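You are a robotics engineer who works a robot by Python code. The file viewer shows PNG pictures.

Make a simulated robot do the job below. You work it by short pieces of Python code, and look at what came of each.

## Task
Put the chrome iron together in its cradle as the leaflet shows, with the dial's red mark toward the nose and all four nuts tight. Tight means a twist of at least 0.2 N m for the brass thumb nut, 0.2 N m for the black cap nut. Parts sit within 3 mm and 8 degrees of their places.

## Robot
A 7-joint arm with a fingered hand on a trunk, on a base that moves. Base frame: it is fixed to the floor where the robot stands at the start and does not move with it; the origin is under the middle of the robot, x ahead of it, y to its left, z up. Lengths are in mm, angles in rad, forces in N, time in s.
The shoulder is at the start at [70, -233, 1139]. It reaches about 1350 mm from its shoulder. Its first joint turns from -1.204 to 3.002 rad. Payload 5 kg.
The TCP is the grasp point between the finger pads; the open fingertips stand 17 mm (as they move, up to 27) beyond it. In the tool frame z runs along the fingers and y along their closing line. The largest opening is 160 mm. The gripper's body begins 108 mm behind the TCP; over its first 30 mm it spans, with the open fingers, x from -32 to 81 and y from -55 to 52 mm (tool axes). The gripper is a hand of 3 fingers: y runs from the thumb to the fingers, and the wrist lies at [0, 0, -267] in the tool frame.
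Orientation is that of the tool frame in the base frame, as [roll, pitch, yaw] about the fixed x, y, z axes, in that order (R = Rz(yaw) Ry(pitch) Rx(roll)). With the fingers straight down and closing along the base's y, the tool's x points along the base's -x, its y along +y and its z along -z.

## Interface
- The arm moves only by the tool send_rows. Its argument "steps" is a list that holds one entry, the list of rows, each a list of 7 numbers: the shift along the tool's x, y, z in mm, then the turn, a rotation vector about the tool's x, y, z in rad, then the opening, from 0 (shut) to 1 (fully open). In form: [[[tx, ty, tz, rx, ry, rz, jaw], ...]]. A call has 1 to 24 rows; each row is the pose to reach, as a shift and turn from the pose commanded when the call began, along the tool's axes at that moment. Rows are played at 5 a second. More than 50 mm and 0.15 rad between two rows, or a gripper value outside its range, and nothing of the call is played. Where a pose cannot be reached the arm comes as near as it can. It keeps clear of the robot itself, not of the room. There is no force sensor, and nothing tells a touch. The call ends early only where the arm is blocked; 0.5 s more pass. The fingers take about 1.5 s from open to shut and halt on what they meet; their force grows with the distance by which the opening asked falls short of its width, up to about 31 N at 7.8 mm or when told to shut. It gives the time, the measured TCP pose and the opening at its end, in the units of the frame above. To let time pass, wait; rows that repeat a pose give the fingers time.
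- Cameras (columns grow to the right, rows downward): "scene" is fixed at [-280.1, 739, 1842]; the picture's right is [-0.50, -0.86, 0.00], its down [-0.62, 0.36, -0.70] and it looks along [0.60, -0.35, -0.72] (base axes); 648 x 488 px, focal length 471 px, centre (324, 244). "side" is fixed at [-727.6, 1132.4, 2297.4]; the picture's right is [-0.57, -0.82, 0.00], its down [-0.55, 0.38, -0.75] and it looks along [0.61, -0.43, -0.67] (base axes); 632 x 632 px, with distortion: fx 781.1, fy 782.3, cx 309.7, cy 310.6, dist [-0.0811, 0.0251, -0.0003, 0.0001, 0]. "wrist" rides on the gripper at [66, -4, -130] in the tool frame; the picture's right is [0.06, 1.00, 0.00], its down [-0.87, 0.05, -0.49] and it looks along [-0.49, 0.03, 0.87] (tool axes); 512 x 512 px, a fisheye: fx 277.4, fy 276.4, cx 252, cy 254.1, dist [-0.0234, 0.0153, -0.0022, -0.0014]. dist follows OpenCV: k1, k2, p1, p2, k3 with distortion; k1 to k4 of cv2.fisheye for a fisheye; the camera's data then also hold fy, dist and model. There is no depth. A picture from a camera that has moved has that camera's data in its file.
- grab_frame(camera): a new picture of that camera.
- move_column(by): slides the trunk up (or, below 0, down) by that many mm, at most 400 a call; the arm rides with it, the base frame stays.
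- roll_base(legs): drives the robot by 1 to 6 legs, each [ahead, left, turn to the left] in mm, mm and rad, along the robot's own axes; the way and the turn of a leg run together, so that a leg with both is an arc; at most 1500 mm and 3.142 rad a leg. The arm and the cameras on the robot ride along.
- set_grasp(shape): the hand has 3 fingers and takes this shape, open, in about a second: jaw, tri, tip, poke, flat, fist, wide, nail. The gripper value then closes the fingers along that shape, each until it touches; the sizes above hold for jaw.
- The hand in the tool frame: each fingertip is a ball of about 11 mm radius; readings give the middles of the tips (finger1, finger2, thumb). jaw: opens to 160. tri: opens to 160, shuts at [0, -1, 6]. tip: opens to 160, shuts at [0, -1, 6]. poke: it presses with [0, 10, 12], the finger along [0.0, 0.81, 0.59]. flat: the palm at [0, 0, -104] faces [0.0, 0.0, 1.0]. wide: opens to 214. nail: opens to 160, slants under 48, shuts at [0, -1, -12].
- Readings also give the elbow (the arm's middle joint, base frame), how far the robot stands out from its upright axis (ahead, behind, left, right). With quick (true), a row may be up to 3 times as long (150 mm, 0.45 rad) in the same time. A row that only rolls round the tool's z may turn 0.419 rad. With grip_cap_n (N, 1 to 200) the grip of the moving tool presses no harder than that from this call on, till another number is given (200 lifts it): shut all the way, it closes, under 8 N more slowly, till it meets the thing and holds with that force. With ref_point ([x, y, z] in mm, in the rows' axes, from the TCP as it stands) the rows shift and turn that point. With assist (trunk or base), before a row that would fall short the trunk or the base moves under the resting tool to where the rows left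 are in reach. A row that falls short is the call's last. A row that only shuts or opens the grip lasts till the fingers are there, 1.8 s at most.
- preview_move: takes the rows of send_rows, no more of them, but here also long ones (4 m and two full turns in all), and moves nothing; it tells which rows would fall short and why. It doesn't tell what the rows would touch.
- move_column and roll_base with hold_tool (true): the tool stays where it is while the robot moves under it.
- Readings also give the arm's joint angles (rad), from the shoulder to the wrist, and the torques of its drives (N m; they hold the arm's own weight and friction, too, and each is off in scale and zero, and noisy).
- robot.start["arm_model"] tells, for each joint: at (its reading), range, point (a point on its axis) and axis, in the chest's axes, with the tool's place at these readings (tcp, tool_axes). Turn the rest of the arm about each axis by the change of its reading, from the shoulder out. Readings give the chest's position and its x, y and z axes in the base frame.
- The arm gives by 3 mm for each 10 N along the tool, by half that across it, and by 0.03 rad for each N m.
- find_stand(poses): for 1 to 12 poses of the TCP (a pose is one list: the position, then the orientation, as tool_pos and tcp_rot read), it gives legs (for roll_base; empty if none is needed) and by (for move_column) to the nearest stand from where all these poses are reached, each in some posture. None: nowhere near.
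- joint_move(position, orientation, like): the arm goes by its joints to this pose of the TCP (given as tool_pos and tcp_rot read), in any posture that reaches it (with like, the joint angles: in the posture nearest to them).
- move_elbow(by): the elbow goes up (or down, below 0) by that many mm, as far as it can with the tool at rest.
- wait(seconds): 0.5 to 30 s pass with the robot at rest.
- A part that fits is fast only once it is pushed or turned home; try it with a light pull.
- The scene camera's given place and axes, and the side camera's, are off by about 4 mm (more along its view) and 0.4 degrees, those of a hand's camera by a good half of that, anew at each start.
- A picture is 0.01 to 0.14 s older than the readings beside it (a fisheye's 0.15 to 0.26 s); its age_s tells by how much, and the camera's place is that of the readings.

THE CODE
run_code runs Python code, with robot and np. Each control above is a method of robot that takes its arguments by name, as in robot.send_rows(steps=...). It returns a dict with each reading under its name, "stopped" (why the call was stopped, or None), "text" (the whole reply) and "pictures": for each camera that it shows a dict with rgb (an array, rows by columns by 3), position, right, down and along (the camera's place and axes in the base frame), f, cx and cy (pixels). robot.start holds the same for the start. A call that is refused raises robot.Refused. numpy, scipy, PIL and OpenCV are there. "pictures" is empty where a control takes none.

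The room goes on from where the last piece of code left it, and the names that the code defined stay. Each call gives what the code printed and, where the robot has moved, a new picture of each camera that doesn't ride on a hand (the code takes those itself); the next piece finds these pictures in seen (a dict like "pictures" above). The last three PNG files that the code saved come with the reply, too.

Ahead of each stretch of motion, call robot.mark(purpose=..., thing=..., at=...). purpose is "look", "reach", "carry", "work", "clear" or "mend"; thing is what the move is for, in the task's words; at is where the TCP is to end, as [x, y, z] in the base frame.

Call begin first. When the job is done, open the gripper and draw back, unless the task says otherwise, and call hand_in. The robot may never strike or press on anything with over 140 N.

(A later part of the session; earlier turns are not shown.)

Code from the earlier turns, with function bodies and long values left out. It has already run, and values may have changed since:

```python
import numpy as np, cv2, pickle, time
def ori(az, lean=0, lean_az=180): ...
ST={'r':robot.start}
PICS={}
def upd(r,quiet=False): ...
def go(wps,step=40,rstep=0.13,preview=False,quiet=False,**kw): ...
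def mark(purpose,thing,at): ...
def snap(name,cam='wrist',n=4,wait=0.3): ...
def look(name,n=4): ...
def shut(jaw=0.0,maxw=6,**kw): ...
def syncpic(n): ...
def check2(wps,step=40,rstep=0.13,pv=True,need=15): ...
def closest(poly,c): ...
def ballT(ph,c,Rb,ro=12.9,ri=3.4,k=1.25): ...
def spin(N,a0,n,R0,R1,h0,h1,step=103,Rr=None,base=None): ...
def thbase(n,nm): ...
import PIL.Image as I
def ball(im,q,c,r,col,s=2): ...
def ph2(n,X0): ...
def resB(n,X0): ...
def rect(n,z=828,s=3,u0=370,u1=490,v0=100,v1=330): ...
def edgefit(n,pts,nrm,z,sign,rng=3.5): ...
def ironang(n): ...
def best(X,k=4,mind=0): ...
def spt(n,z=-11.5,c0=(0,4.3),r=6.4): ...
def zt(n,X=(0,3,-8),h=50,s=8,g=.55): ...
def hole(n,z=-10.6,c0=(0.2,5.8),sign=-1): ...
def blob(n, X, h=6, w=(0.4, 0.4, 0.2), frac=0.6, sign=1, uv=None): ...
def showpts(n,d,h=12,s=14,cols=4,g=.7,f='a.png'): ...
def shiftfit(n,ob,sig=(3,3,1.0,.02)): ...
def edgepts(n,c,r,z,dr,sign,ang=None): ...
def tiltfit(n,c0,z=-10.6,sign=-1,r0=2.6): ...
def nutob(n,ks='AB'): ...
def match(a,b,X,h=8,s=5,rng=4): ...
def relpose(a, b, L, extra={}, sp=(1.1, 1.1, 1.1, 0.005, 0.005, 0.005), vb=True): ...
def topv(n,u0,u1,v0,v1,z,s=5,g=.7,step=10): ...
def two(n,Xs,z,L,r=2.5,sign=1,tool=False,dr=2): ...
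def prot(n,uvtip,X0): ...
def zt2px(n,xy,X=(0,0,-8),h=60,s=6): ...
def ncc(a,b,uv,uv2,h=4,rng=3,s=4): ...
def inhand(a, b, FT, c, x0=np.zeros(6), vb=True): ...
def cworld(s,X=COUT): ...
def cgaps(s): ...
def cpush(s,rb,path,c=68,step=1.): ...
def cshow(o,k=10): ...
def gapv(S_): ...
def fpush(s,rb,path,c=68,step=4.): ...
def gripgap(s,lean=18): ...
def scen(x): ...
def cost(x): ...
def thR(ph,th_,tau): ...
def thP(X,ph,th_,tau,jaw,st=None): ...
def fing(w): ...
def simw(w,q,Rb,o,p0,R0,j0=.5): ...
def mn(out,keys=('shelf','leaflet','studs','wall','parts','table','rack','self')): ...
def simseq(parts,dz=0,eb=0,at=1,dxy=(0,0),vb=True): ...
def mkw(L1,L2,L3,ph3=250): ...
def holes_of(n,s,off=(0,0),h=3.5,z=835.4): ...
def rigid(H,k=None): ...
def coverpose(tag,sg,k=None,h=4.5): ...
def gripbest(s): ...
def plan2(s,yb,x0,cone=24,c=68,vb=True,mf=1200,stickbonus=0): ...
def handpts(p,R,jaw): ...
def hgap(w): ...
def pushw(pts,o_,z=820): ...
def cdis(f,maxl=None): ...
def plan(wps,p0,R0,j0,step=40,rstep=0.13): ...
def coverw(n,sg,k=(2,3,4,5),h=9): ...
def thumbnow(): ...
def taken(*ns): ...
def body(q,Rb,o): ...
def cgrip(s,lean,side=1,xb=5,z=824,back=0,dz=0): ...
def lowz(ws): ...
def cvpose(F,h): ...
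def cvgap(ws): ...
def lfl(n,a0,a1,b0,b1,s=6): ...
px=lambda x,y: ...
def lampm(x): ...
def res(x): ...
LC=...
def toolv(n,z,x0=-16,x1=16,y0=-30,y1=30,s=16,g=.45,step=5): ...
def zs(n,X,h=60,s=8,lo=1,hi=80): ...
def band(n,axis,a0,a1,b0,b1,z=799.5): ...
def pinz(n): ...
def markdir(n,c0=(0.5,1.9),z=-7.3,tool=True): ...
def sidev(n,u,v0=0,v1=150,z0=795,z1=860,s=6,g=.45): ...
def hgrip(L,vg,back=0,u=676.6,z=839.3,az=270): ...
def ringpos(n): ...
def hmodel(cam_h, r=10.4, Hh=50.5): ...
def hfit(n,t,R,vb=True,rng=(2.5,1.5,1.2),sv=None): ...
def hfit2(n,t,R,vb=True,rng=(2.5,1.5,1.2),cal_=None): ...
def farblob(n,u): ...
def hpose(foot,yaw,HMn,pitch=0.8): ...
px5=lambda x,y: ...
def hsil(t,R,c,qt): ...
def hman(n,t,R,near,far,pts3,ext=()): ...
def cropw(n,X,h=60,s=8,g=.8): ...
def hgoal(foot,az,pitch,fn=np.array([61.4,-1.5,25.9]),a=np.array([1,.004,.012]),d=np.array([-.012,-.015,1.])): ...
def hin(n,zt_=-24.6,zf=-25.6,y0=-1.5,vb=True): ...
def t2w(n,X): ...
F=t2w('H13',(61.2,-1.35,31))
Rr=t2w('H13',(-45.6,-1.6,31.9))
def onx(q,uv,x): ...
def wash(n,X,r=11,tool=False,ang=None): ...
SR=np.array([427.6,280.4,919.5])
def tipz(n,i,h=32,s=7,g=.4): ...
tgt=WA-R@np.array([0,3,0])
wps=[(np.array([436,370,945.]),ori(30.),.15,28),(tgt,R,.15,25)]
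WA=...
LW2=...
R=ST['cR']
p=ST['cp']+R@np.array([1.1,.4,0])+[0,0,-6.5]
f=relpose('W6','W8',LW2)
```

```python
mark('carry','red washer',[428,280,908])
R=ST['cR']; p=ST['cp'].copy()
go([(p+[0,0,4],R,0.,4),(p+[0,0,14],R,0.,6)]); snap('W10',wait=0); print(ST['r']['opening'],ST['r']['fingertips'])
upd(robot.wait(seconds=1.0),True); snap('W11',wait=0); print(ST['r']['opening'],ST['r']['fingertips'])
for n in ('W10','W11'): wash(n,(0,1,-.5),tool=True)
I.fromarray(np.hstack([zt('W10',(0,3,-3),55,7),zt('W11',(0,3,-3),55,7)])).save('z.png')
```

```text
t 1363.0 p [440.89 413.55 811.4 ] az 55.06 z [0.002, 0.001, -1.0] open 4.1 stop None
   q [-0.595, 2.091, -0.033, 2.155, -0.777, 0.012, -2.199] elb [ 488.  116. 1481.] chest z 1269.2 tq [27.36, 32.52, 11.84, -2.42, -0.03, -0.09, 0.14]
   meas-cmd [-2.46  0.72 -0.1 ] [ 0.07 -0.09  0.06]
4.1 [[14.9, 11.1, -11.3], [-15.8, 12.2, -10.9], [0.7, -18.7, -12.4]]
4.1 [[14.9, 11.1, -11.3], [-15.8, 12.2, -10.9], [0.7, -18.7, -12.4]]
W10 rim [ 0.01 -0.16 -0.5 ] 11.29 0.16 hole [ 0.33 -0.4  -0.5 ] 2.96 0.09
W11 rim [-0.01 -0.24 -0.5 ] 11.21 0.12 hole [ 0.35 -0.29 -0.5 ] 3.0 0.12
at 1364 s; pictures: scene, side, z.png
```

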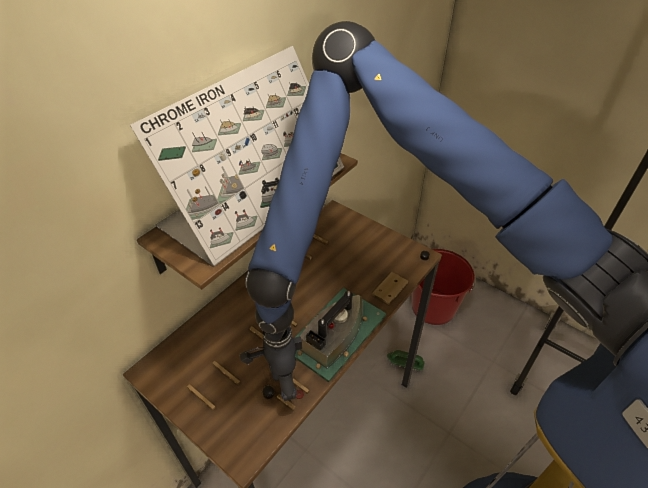

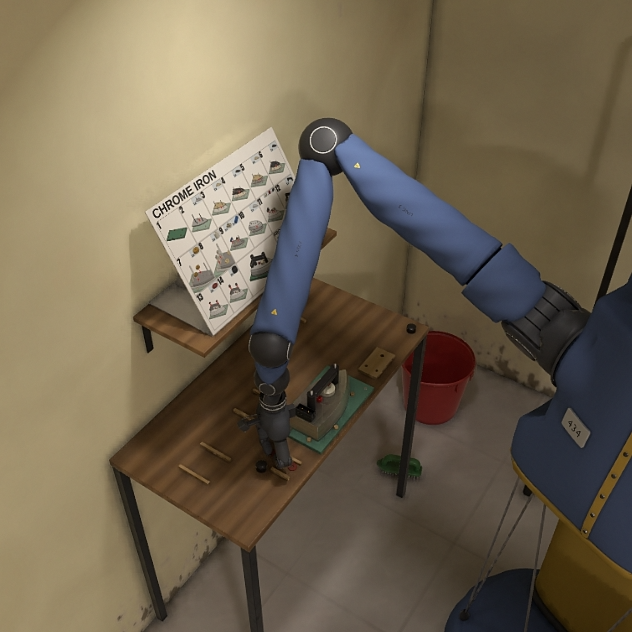

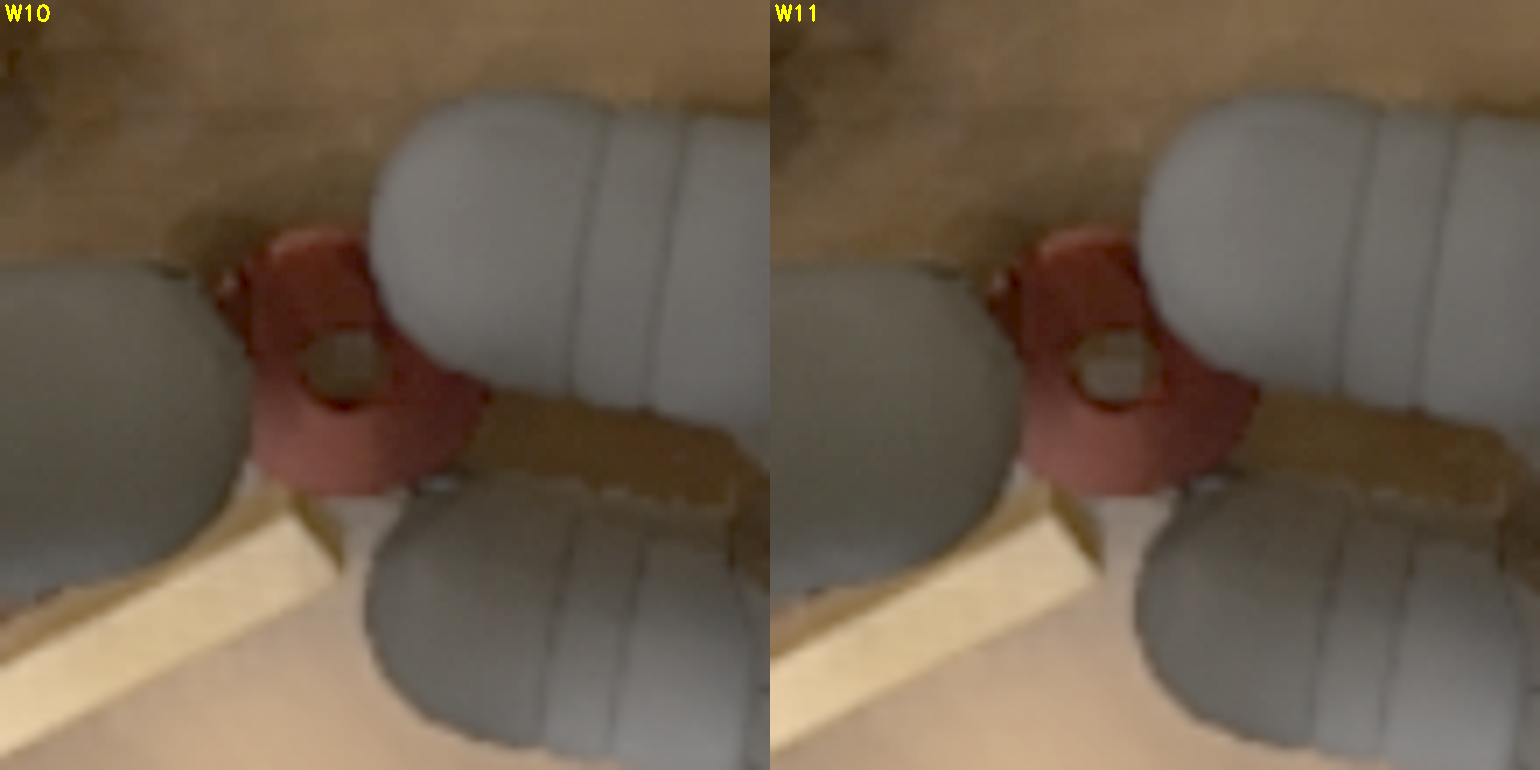

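```python
R=ori(55.); p=ST['cp'].copy()
tgt=SR+[0,0,38]-R@np.array([0,-5,0])
wps=[(p+[0,0,25],R,0.,10),(np.array([441,405,885.]),R,0.,16),(np.array([438,365,945.]),R,0.,18),(tgt,R,0.,16)]
if check2(wps):
    go(wps); look('W12')
    print(ST['r']['opening'],ST['r']['fingertips'])
    wash('W12',(0,0,-.5),tool=True)
    I.fromarray(np.hstack([zt('W11',(6,0,-3),55,7),zt('W12',(6,0,-3),55,7)])).save('z.png')
    I.fromarray(PICS['W12']['rgb'].astype(np.uint8)).resize((1024,1024),I.BICUBIC).save('w.png')
```

```text
sim q [ 0.13  2.22 -0.59  2.35 -0.83  0.19 -2.33] elb [ 387.  -52. 1589.] err 0.0 {'shelf': 64, 'leaflet': 71} margin 0.16 j4
18 rows: every row is in reach
t 1368.1 p [428.38 279.82 956.9 ] az 55.06 z [0.003, 0.003, -1.0] open 4.1 stop None
   q [0.127, 2.218, -0.581, 2.365, -0.84, 0.178, -2.32] elb [ 382.  -51. 1593.] chest z 1268.5 tq [12.2, 37.36, 11.5, -4.93, 0.03, -0.05, 0.23]
   meas-cmd [-3.31  2.29 -0.6 ] [ 0.17 -0.16  0.06]
4.1 [[14.9, 11.1, -11.3], [-15.8, 12.2, -10.9], [0.7, -18.7, -12.4]]
W12 rim [ 0.16 -0.28 -0.5 ] 11.24 0.08 hole [ 0.37 -0.29 -0.5 ] 3.24 0.11
at 1369 s; pictures: scene, side, z.png, w.png
```

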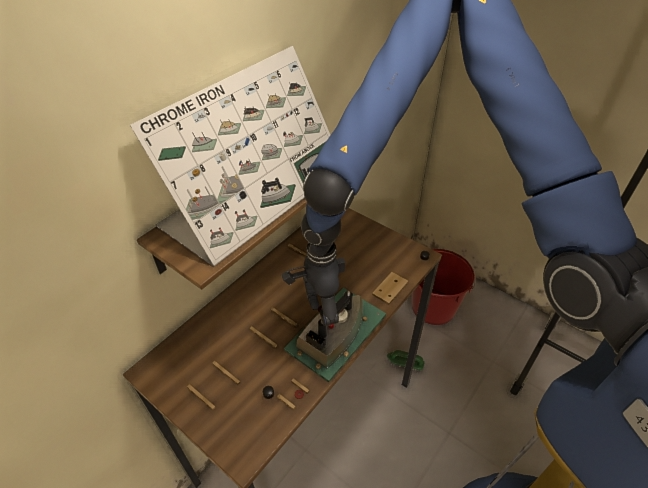

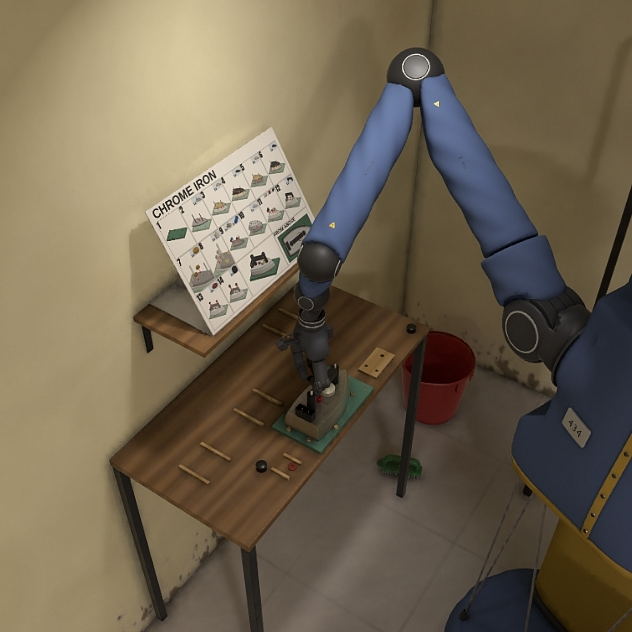

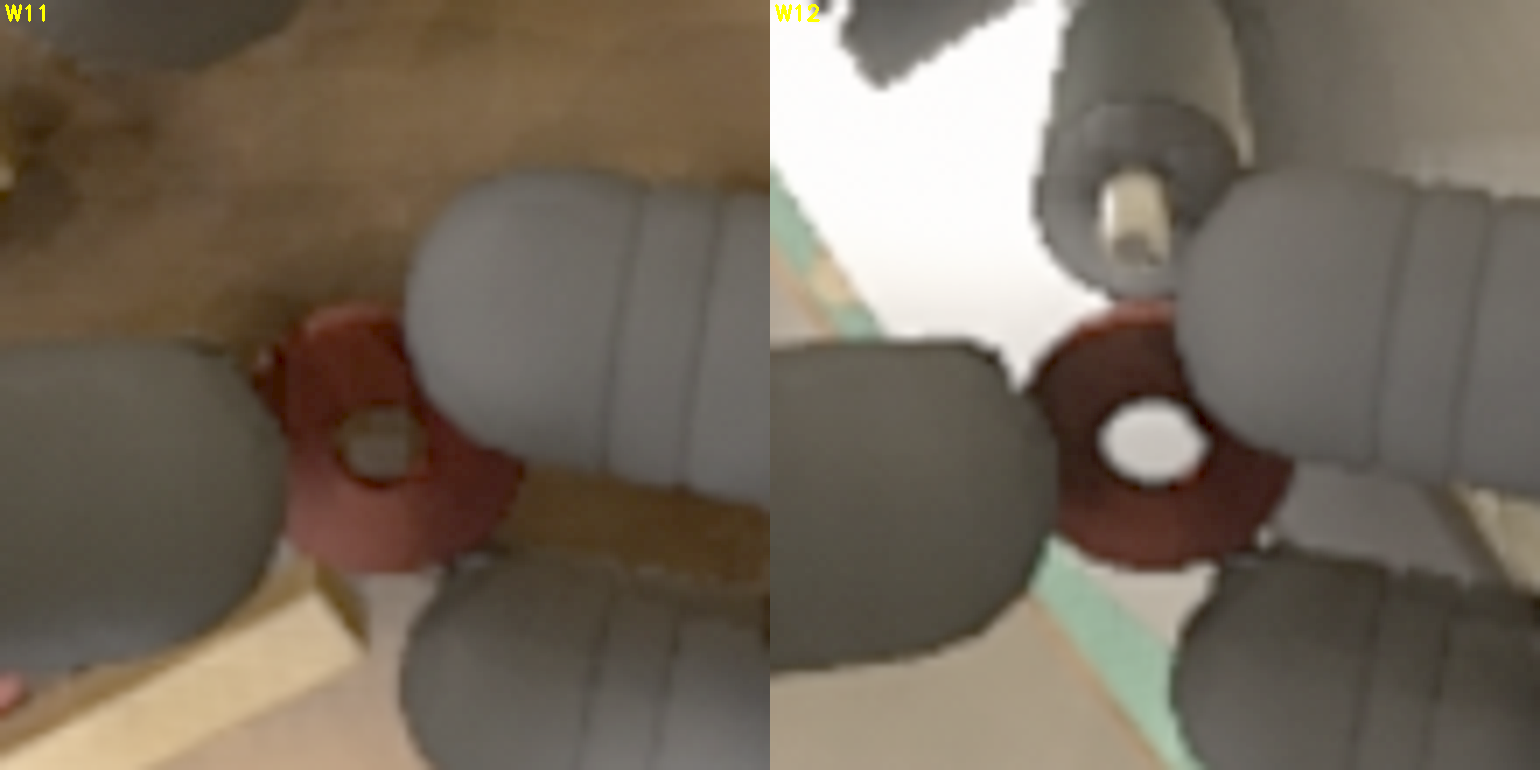

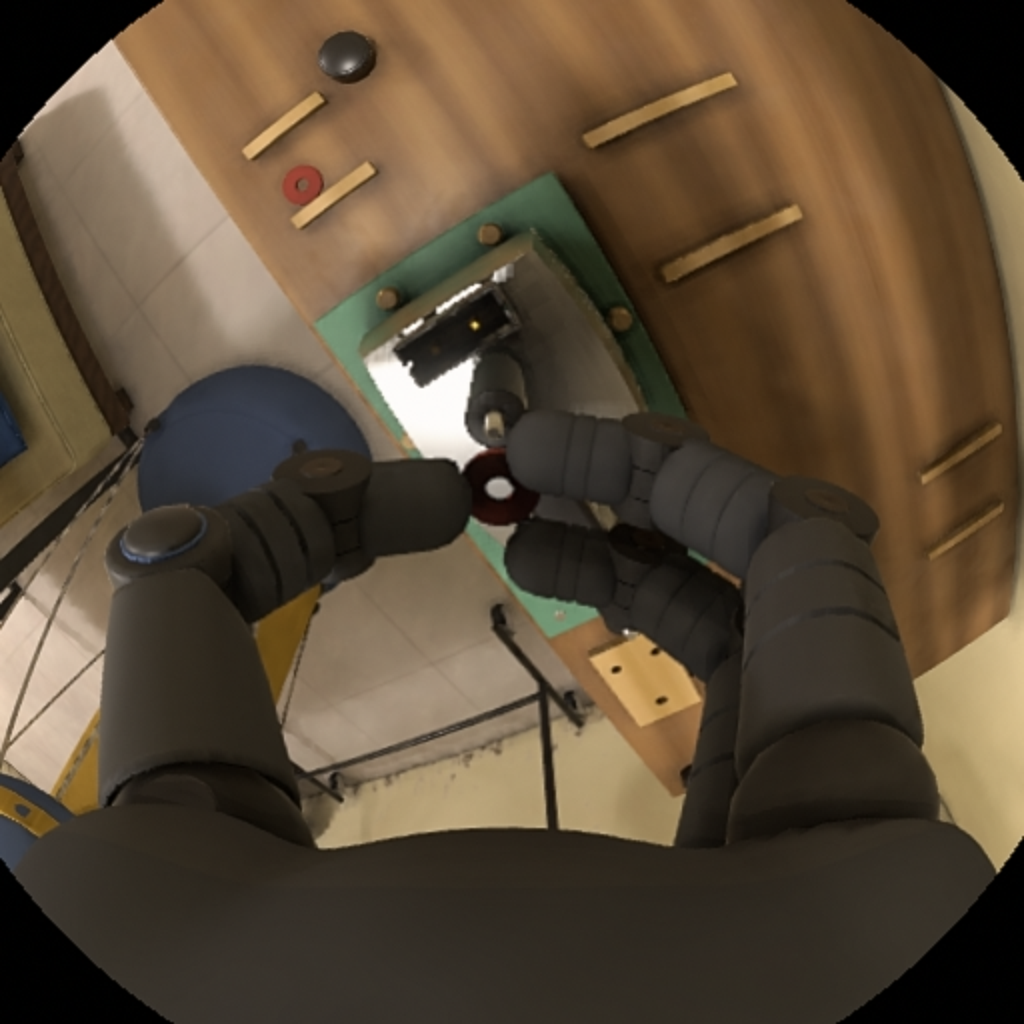

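```python
I.fromarray(np.hstack([topv('W12',414,442,266,294,919.5,s=26,g=.7,step=2),topv('W12',414,442,266,294,907,s=26,g=.6,step=2)])).save('t.png')
LR=[(451,458,812,16),(394.5,414.5,801,13),(428,449.3,805.5,6),(380,449.3,805.5,6),(428,399.4,805.5,6),(380,399.4,805.5,6),(524,353,805,7),(614,353,805,8),(524,273,805,7),(614,273,805,8),(499,348,810,6),(357,348,810,6),(490,267,815,6)]
fs=relpose('H13','H18',LC,vb=True); F18,R18=t2w('H18',fs(F)),t2w('H18',fs(Rr)); print(F18,R18)
f=relpose('H18','W12',LR); print(f(R18),t2w('W12',f(R18)))
f=relpose('H13','W12',LR); print(f(Rr),t2w('W12',f(Rr)))
```

```text
dp [ 1.34 -1.79 -0.05] [-0.02  0.2  -0.22] res [[0.0, -0.3], [-0.4, -0.5], [0.5, 0.2], [0.3, 0.2], [-0.2, -0.1], [0.4, 0.2], [-1.3, 0.1]] [0.98, 0.97, 0.98, 0.9, 0.98, 0.97, 0.65]
[427.05 175.35 919.15] [425.62 282.14 918.91]
dp [ 0.8  -0.49  0.14] [-0.08 -0.09  0.14] res [[-0.3, 1.0], [0.7, -0.7], [0.0, -0.4], [-0.3, 0.4], [-0.1, -0.1], [0.0, -0.4], [0.4, 0.5]] [0.83, 0.91, 0.93, 0.92, 0.84, 0.89, 0.82]
[ 0.48 -4.79 38.11] [424.78 282.7  918.79]
dp [ 1.82 -2.15 -0.43] [-0.19  0.03  0.04] res [[-0.1, -0.1], [0.1, 0.3], [-0.2, 0.2], [-0.1, 0.3], [1.2, -2.2]] [0.97, 0.95, 0.73, 0.83, 0.63]
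[ 0.83 -4.2  37.61] [425.46 282.64 919.29]
at 1369 s; pictures: t.png
```

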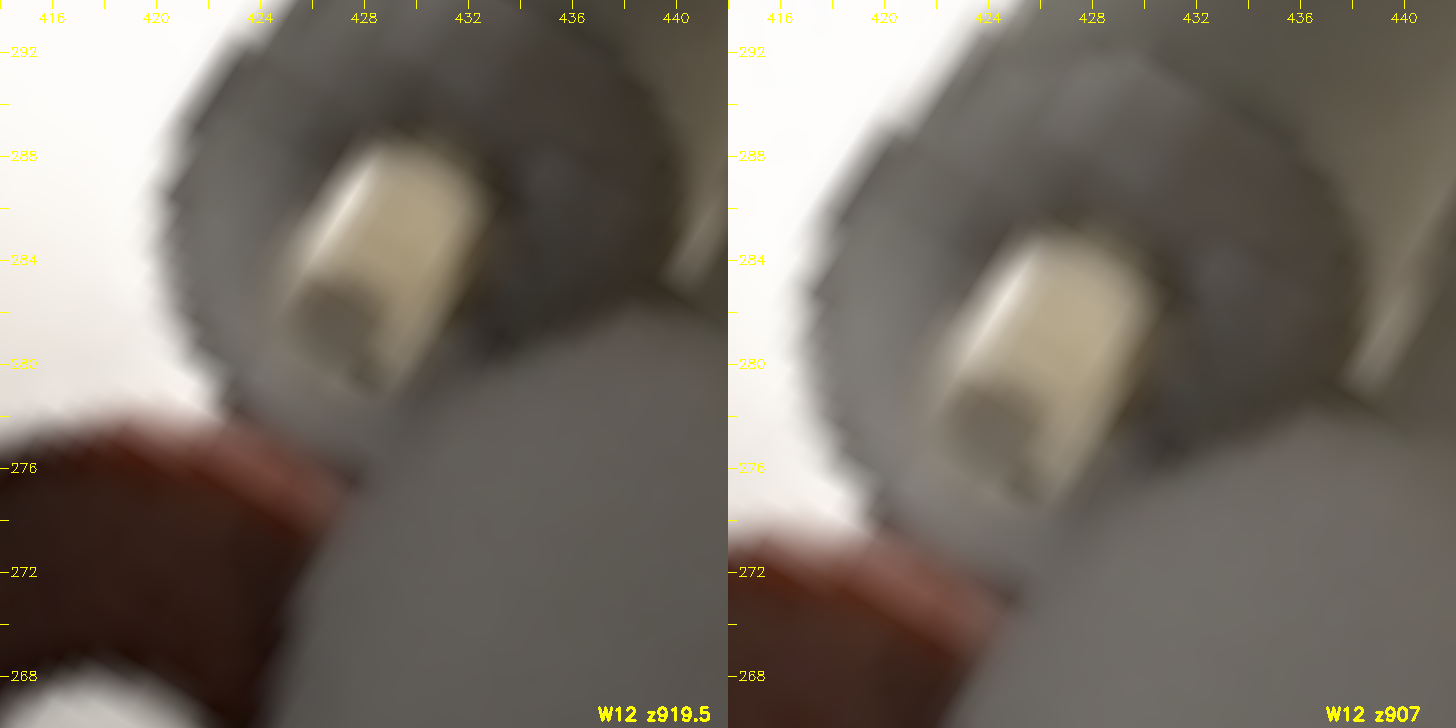

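```python
syncpic('W12'); R=ST['cR']
T12=np.array([427.0,281.3,919.5]); hl=np.array([0,-.3,1.])
p=T12+[0,0,2.5]-R@hl
go([(p+[0,0,10],R,0.,14),(p,R,0.,5)]); look('W13')
print(ST['r']['opening'],ST['r']['fingertips'])
f=relpose('W12','W13',LR); print(f(T12))
wash('W13',(0,0,-.5),tool=True)
I.fromarray(np.hstack([toolv('W13',.25,-14,14,-14,14,s=26,g=.6,step=2),toolv('W13',3.5,-14,14,-14,14,s=26,g=.6,step=2)])).save('t.png')
```

```text
t 1369.8 p [428.27 280.08 921.8 ] az 55.06 z [0.002, 0.001, -1.0] open 4.1 stop None
   q [0.082, 2.162, -0.585, 2.358, -0.836, 0.11, -2.32] elb [ 404.  -45. 1567.] chest z 1268.5 tq [13.08, 38.63, 11.94, -3.65, -0.08, -0.18, 0.17]
   meas-cmd [ 1.02 -1.04 -1.2 ] [0. 0. 0.]
4.1 [[14.9, 11.1, -11.3], [-15.8, 12.2, -10.9], [0.7, -18.7, -12.4]]
dp [-1.87  0.05  0.73] [ 0.07  0.01 -0.02] res [[-0.2, -0.0], [-0.2, 0.3], [0.1, -0.0], [0.1, -0.0], [0.1, -0.1], [0.1, -0.0], [0.0, -0.1], [-0.0, -0.1], [-0.1, 0.3], [0.2, 0.0], [0.3, 0.1], [-0.2, 0.1], [-0.3, -0.2]] [0.99, 0.97, 0.98, 0.99, 0.98, 0.99, 0.97, 0.99, 0.96, 0.99, 0.98, 0.95, 0.92]
[ 1.22 -0.05  3.23]
W13 rim [ 0.85 -0.13 -0.5 ] 11.85 0.14 hole [ 0.35 -0.77 -0.5 ] 2.91 0.16
at 1370 s; pictures: scene, side, t.png
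```

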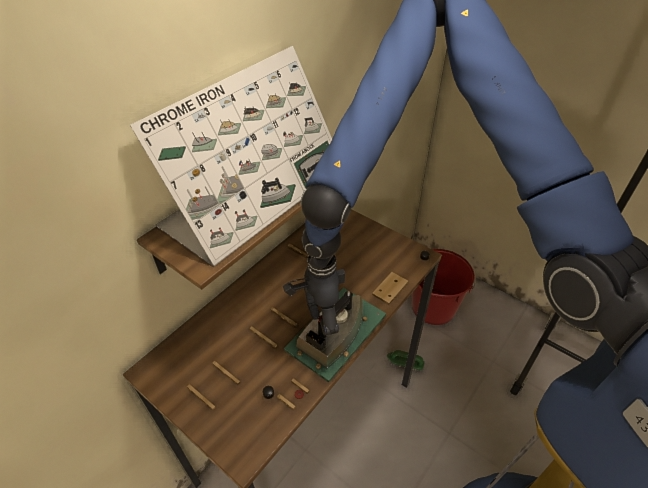

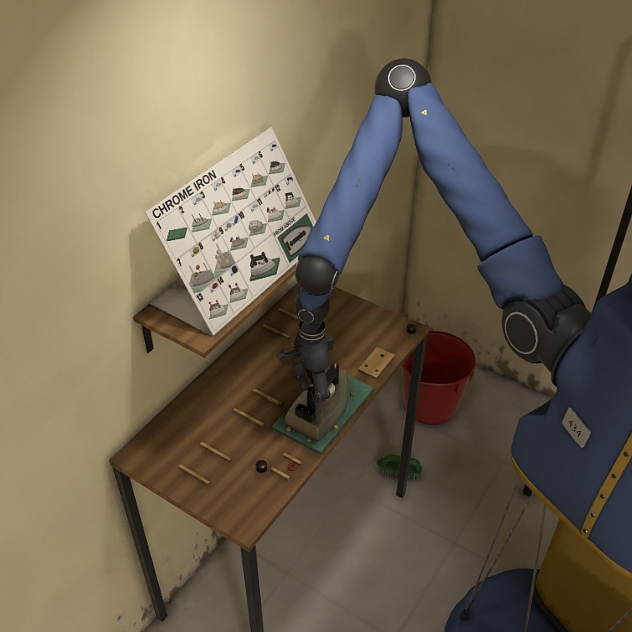

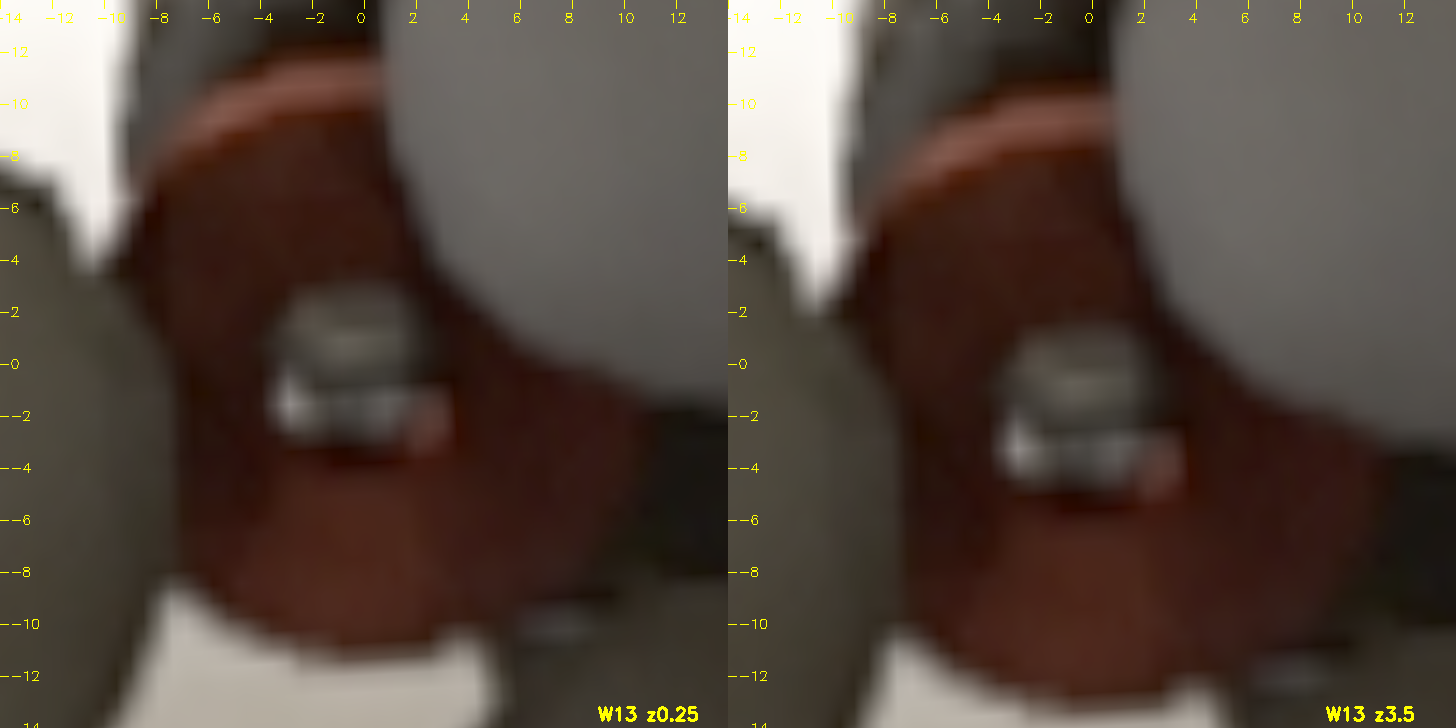

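```python
R=ST['cR']; p=ST['cp']+R@np.array([.6,.05,0])
go([(p+[0,0,-1],R,0.,2),(p+[0,0,-5.5],R,0.,2.5)]); look('W14')
print(ST['r']['opening'],ST['r']['fingertips'])
f=relpose('W12','W14',LR); print(f(T12))
I.fromarray(np.hstack([toolv('W13',.25,-14,14,-14,14,s=26,g=.6,step=2),toolv('W14',.25,-14,14,-14,14,s=26,g=.6,step=2)])).save('t.png')
```

```text
t 1371.1 p [428.61 280.7  919.2 ] az 55.06 z [0.002, 0.001, -1.0] open 4.1 stop None
   q [0.079, 2.155, -0.586, 2.354, -0.836, 0.103, -2.323] elb [ 406.  -45. 1565.] chest z 1268.5 tq [13.27, 38.96, 10.54, -3.62, -0.16, -0.26, 0.17]
   meas-cmd [ 0.99 -0.89  1.7 ] [0. 0. 0.]
4.1 [[14.9, 11.1, -11.3], [-15.8, 12.2, -10.9], [0.7, -18.7, -12.4]]
dp [-1.3  -0.15 -0.67] [ 0.03  0.05 -0.01] res [[-0.3, -0.0], [-0.2, 0.3], [0.1, -0.0], [0.3, 0.1], [0.1, -0.1], [0.2, -0.1], [0.3, -0.1], [0.1, -0.1], [-0.2, 0.3], [-0.0, -0.1], [0.3, 0.3], [-0.2, 0.0], [-0.4, -0.3]] [0.98, 0.97, 0.99, 0.99, 0.99, 0.99, 0.97, 0.99, 0.93, 0.98, 0.99, 0.95, 0.95]
[ 0.44 -0.69 -0.77]
at 1372 s; pictures: scene, side, t.png
```

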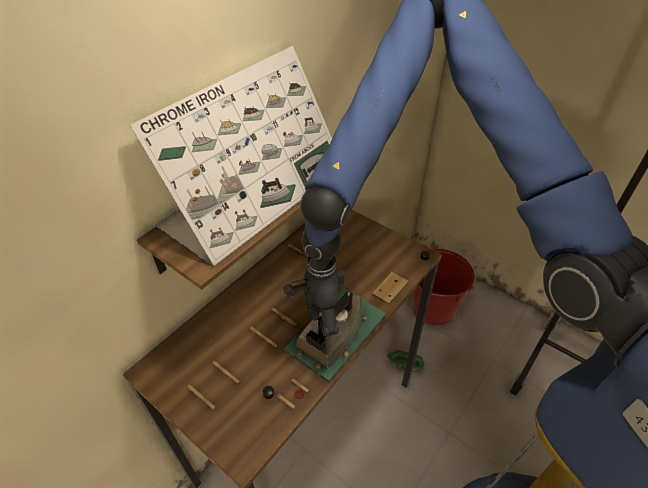

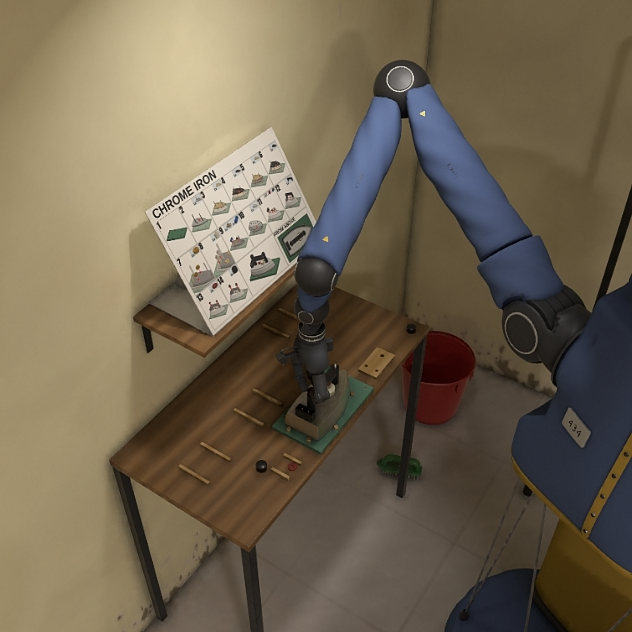

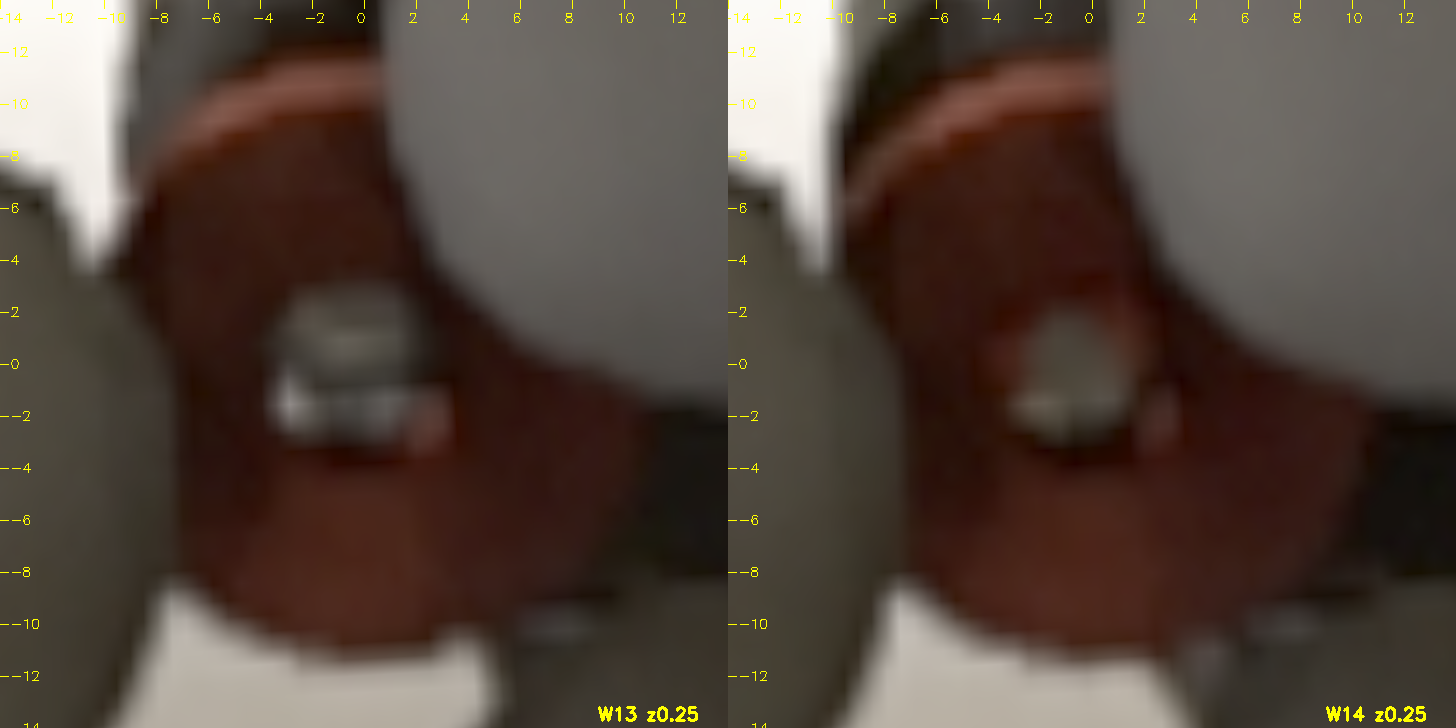

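```python
R=ST['cR']; p=ST['cp']+R@np.array([.1,-.2,0])
go([(p+[0,0,-10.5],R,0.,3.5)]); look('W15')
print(ST['r']['opening'],ST['r']['fingertips'])
f=relpose('W12','W15',LR); print(f(T12))
I.fromarray(np.hstack([toolv('W14',.25,-14,14,-14,14,s=26,g=.6,step=2),toolv('W15',.25,-14,14,-14,14,s=26,g=.6,step=2)])).save('t.png')
```

```text
t 1373.2 p [426.79 280.98 910.  ] az 55.18 z [0.003, 0.003, -1.0] open 5.0 stop None
   q [0.068, 2.138, -0.592, 2.351, -0.833, 0.084, -2.328] elb [ 414.  -40. 1554.] chest z 1268.7 tq [11.91, 37.92, 8.26, -3.31, -0.92, -0.24, 0.12]
   meas-cmd [-0.73 -0.81  3.  ] [ 0.09 -0.07  0.11]
5.0 [[14.9, 11.1, -11.3], [-15.8, 12.2, -10.9], [-0.1, -19.4, -13.2]]
dp [ 0.35 -0.51 -1.08] [ 0.03 -0.02 -0.09] res [[-0.6, -0.2], [-0.2, 0.3], [0.1, -0.1], [0.2, -0.1], [0.2, -0.2], [0.2, -0.1], [-0.0, 0.1], [-0.1, -0.0], [-0.2, 0.4], [0.0, -0.1], [0.4, -0.1], [0.1, 0.4], [-0.4, -0.3]] [0.88, 0.96, 0.98, 0.99, 0.98, 0.99, 0.95, 0.99, 0.95, 0.98, 0.98, 0.91, 0.94]
[  0.7   -0.82 -10.58]
at 1374 s; pictures: scene, side, t.png
```

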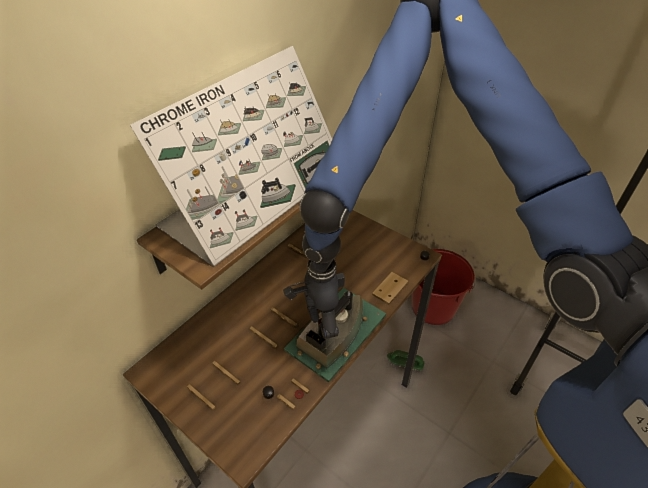

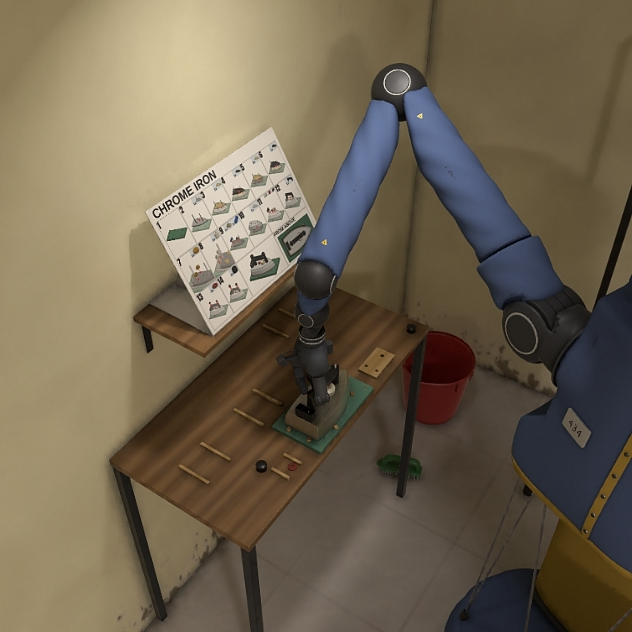

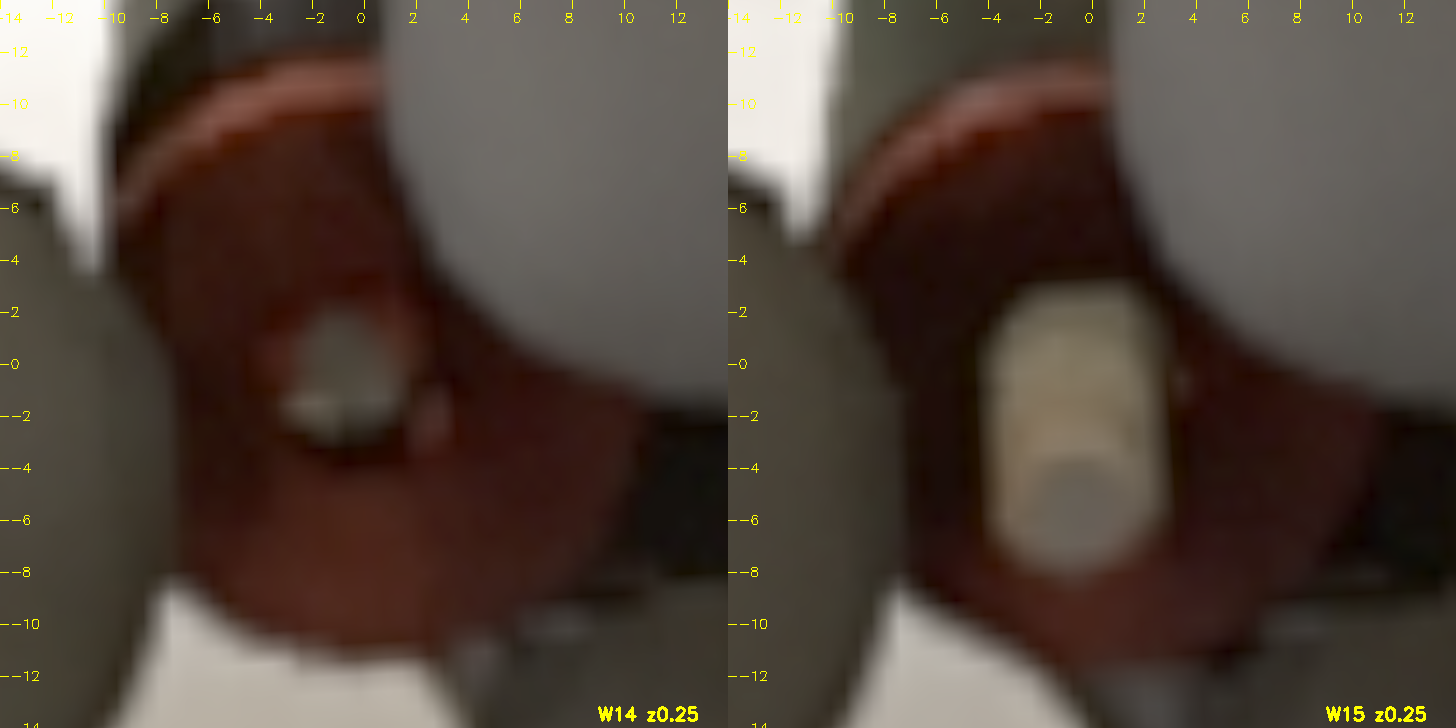

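```python
mark('clear','red washer',ST['cp']+[0,0,40])
p0,R0=ST['cp']+[0,0,1.5],ST['cR'].copy()
go([(ST['cp'],R0,.13)],quiet=True); print(ST['r']['opening'])
R=ori(88.); tgt=np.array([406,415.,862])
wps=[(p0+[0,0,30],R0,.15,15),(np.array([416,365,940.]),ori(72.),.24,28),(tgt,R,.29,25)]
if check2(wps):
    go(wps[:1],quiet=True); snap('W16',wait=0)
    mark('mend','red washer',[406,415,799])
    go(wps[1:]); look('W17')
    print(ST['r']['opening'],ST['r']['fingertips'])
    I.fromarray(zt('W16',(0,0,30),60,7)).save('z.png')
    I.fromarray(PICS['W17']['rgb'].astype(np.uint8)).resize((1024,1024),I.BICUBIC).save('w.png')
    I.fromarray(topv('W17',350,490,370,490,801,s=7,g=.7)).save('t.png')
    WB=wash('W17',(394.5,414.5,801))[0]
```

```text
21.9
sim q [-0.49  2.13 -0.04  2.25 -0.82  0.06 -2.69] elb [ 476.  108. 1510.] err 0.0 {'shelf': 76, 'studs': 81, 'leaflet': 85} margin 0.16 j4
11 rows: every row is in reach
t 1378.5 p [408.03 412.89 862.1 ] az 87.95 z [-0.003, -0.001, -1.0] open 47.2 stop None
   q [-0.48, 2.133, -0.052, 2.25, -0.817, 0.051, -2.695] elb [ 470.  106. 1517.] chest z 1268.0 tq [25.52, 31.79, 12.14, -2.77, 0.04, -0.2, 0.11]
   meas-cmd [ 2.03 -2.11  0.1 ] [-0.05  0.15 -0.05]
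47.2 [[15.0, 32.8, -10.2], [-14.2, 33.3, -11.8], [0.6, -35.9, -13.0]]
W17 rim [393.31 415.1  801.  ] 11.11 0.13 hole [393.36 415.25 801.  ] 3.12 0.09
at 1379 s; pictures: scene, side, z.png, w.png, t.png
```

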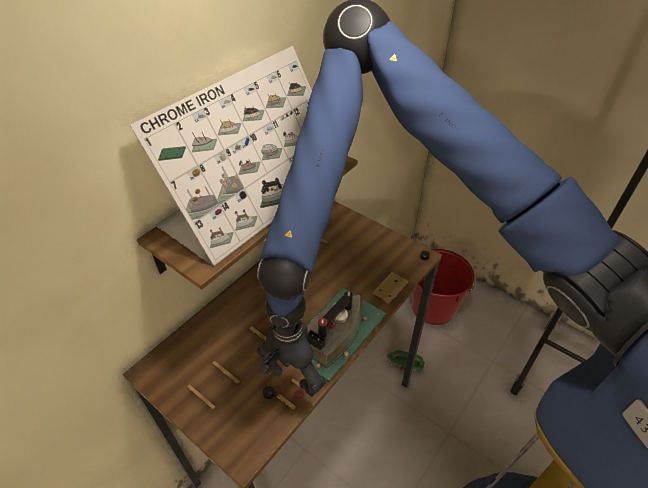

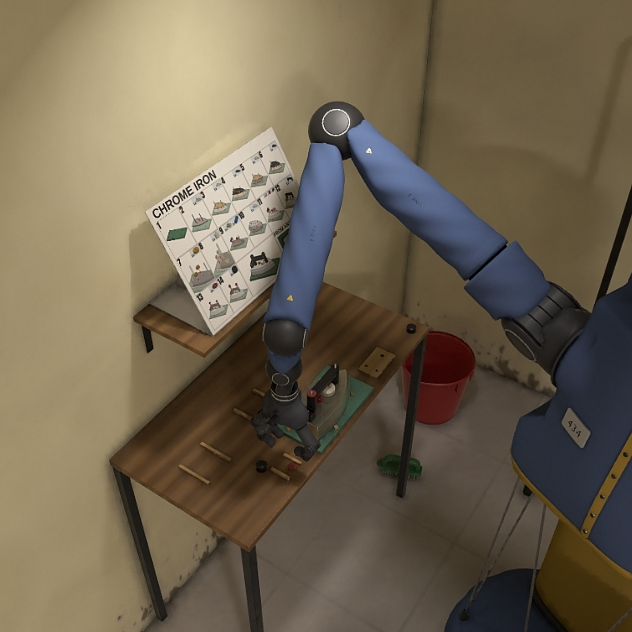

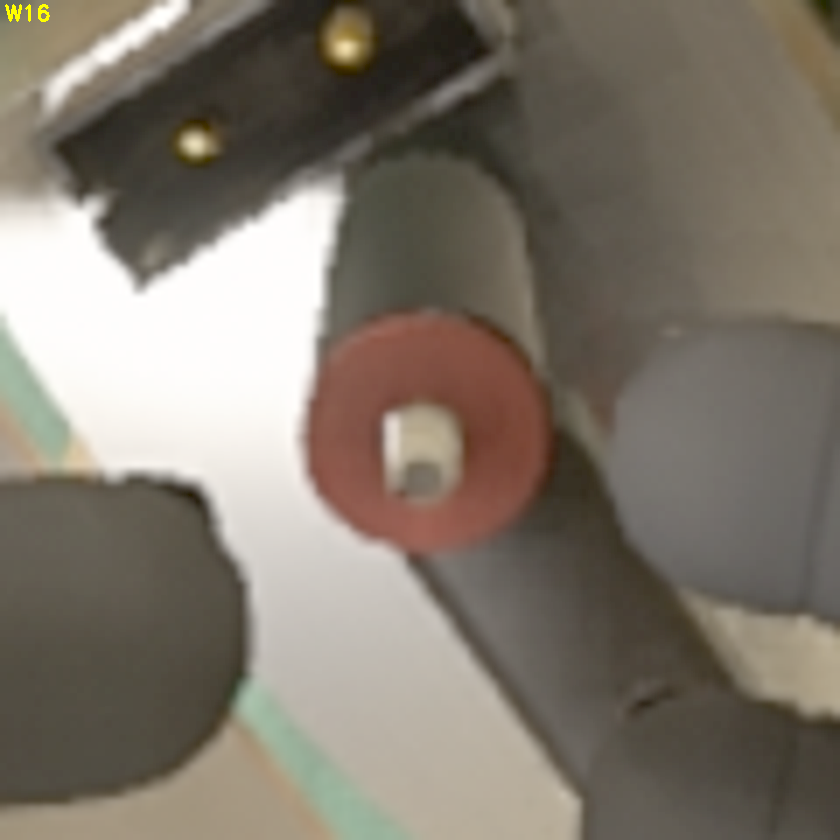

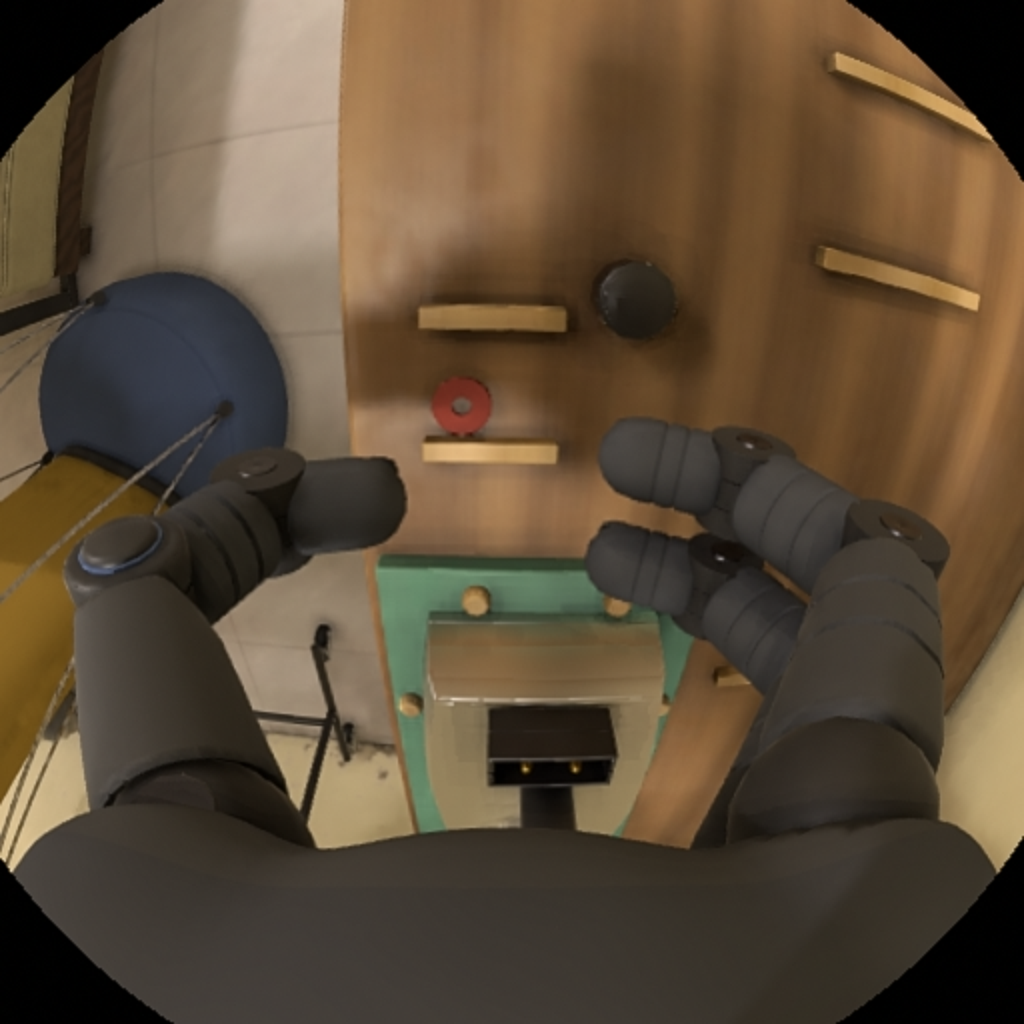

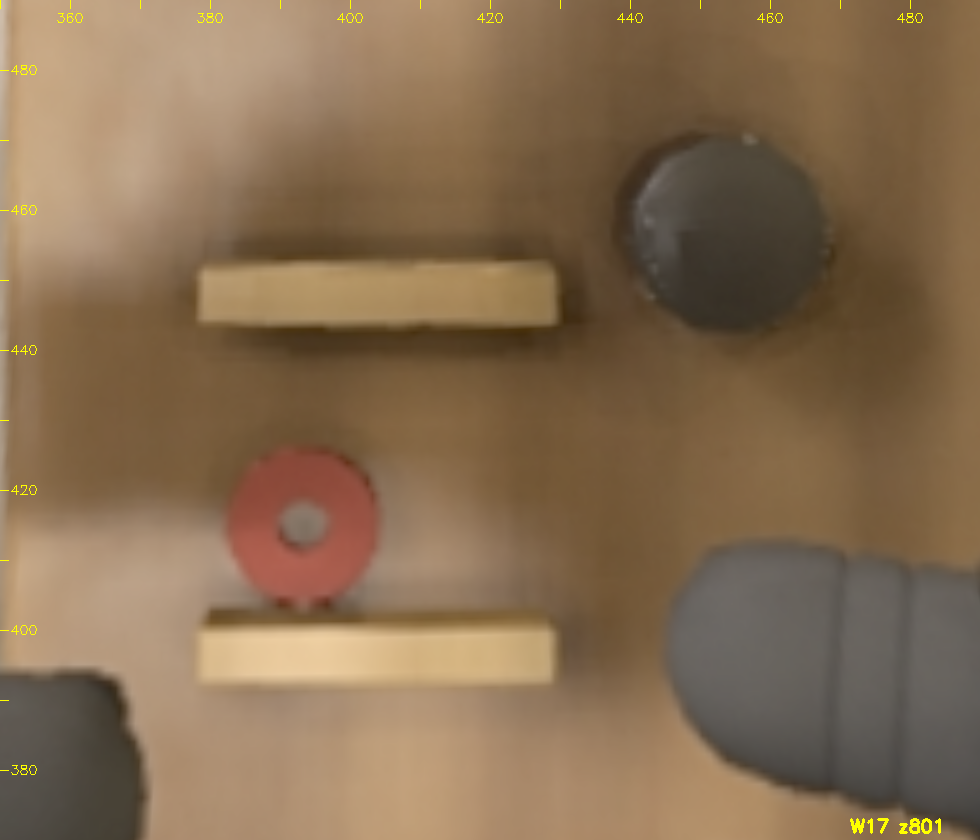

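```python
syncpic('W17'); R=ori(88.)
p=np.array([407.3,414.4,804.])
go([(p+[0,0,16],R,.29,22),(p,R,.29,8)]); look('W18')
LW3=[(451,458,812,16),(393.3,415.1,801,13),(429,449.3,805.5,6),(380,449.3,805.5,6),(524,485,805,10),(614,485,805,10),(524,564,805,8),(429,399.4,805.5,6),(403,449.3,805.5,8)]
f=relpose('W17','W18',LW3); print(f(WB),f([428.7,403.2,805.5]),f([380,403.2,805.5]),f([451,444.5,812]))
wash('W18',f(WB),tool=True); print(ST['r']['fingertips'])
I.fromarray(zt('W18',(0,3,0),90,6)).save('z.png')
```

```text
t 1380.3 p [407.37 416.47 802.9 ] az 87.89 z [0.003, -0.005, -1.0] open 47.2 stop None
   q [-0.649, 2.117, 0.009, 2.211, -0.763, -0.033, -2.702] elb [ 489.  137. 1478.] chest z 1268.0 tq [28.81, 28.87, 11.18, -1.23, 0.03, -0.13, 0.1]
   meas-cmd [ 0.07  2.07 -1.1 ] [-0.29 -0.2  -0.11]
dp [ 0.76 -0.94  2.02] [ 0.06 -0.17 -0.01] res [[-0.2, -1.1], [-0.2, 0.0], [-0.3, 0.2], [0.2, 0.3], [5.1, 0.2]] [0.85, 0.95, 0.95, 0.92, 0.99]
[ -0.22 -13.92   2.33] [-10.82  21.91  -1.89] [-12.62 -26.75  -2.2 ] [31.26 42.71 -8.42]
W18 rim [ -0.09 -13.75   2.33] 11.19 0.15 hole [ -0.35 -13.69   2.33] 2.74 0.11
[[15.0, 32.8, -10.2], [-14.2, 33.3, -11.8], [0.6, -35.9, -13.0]]
at 1381 s; pictures: scene, side, z.png
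```

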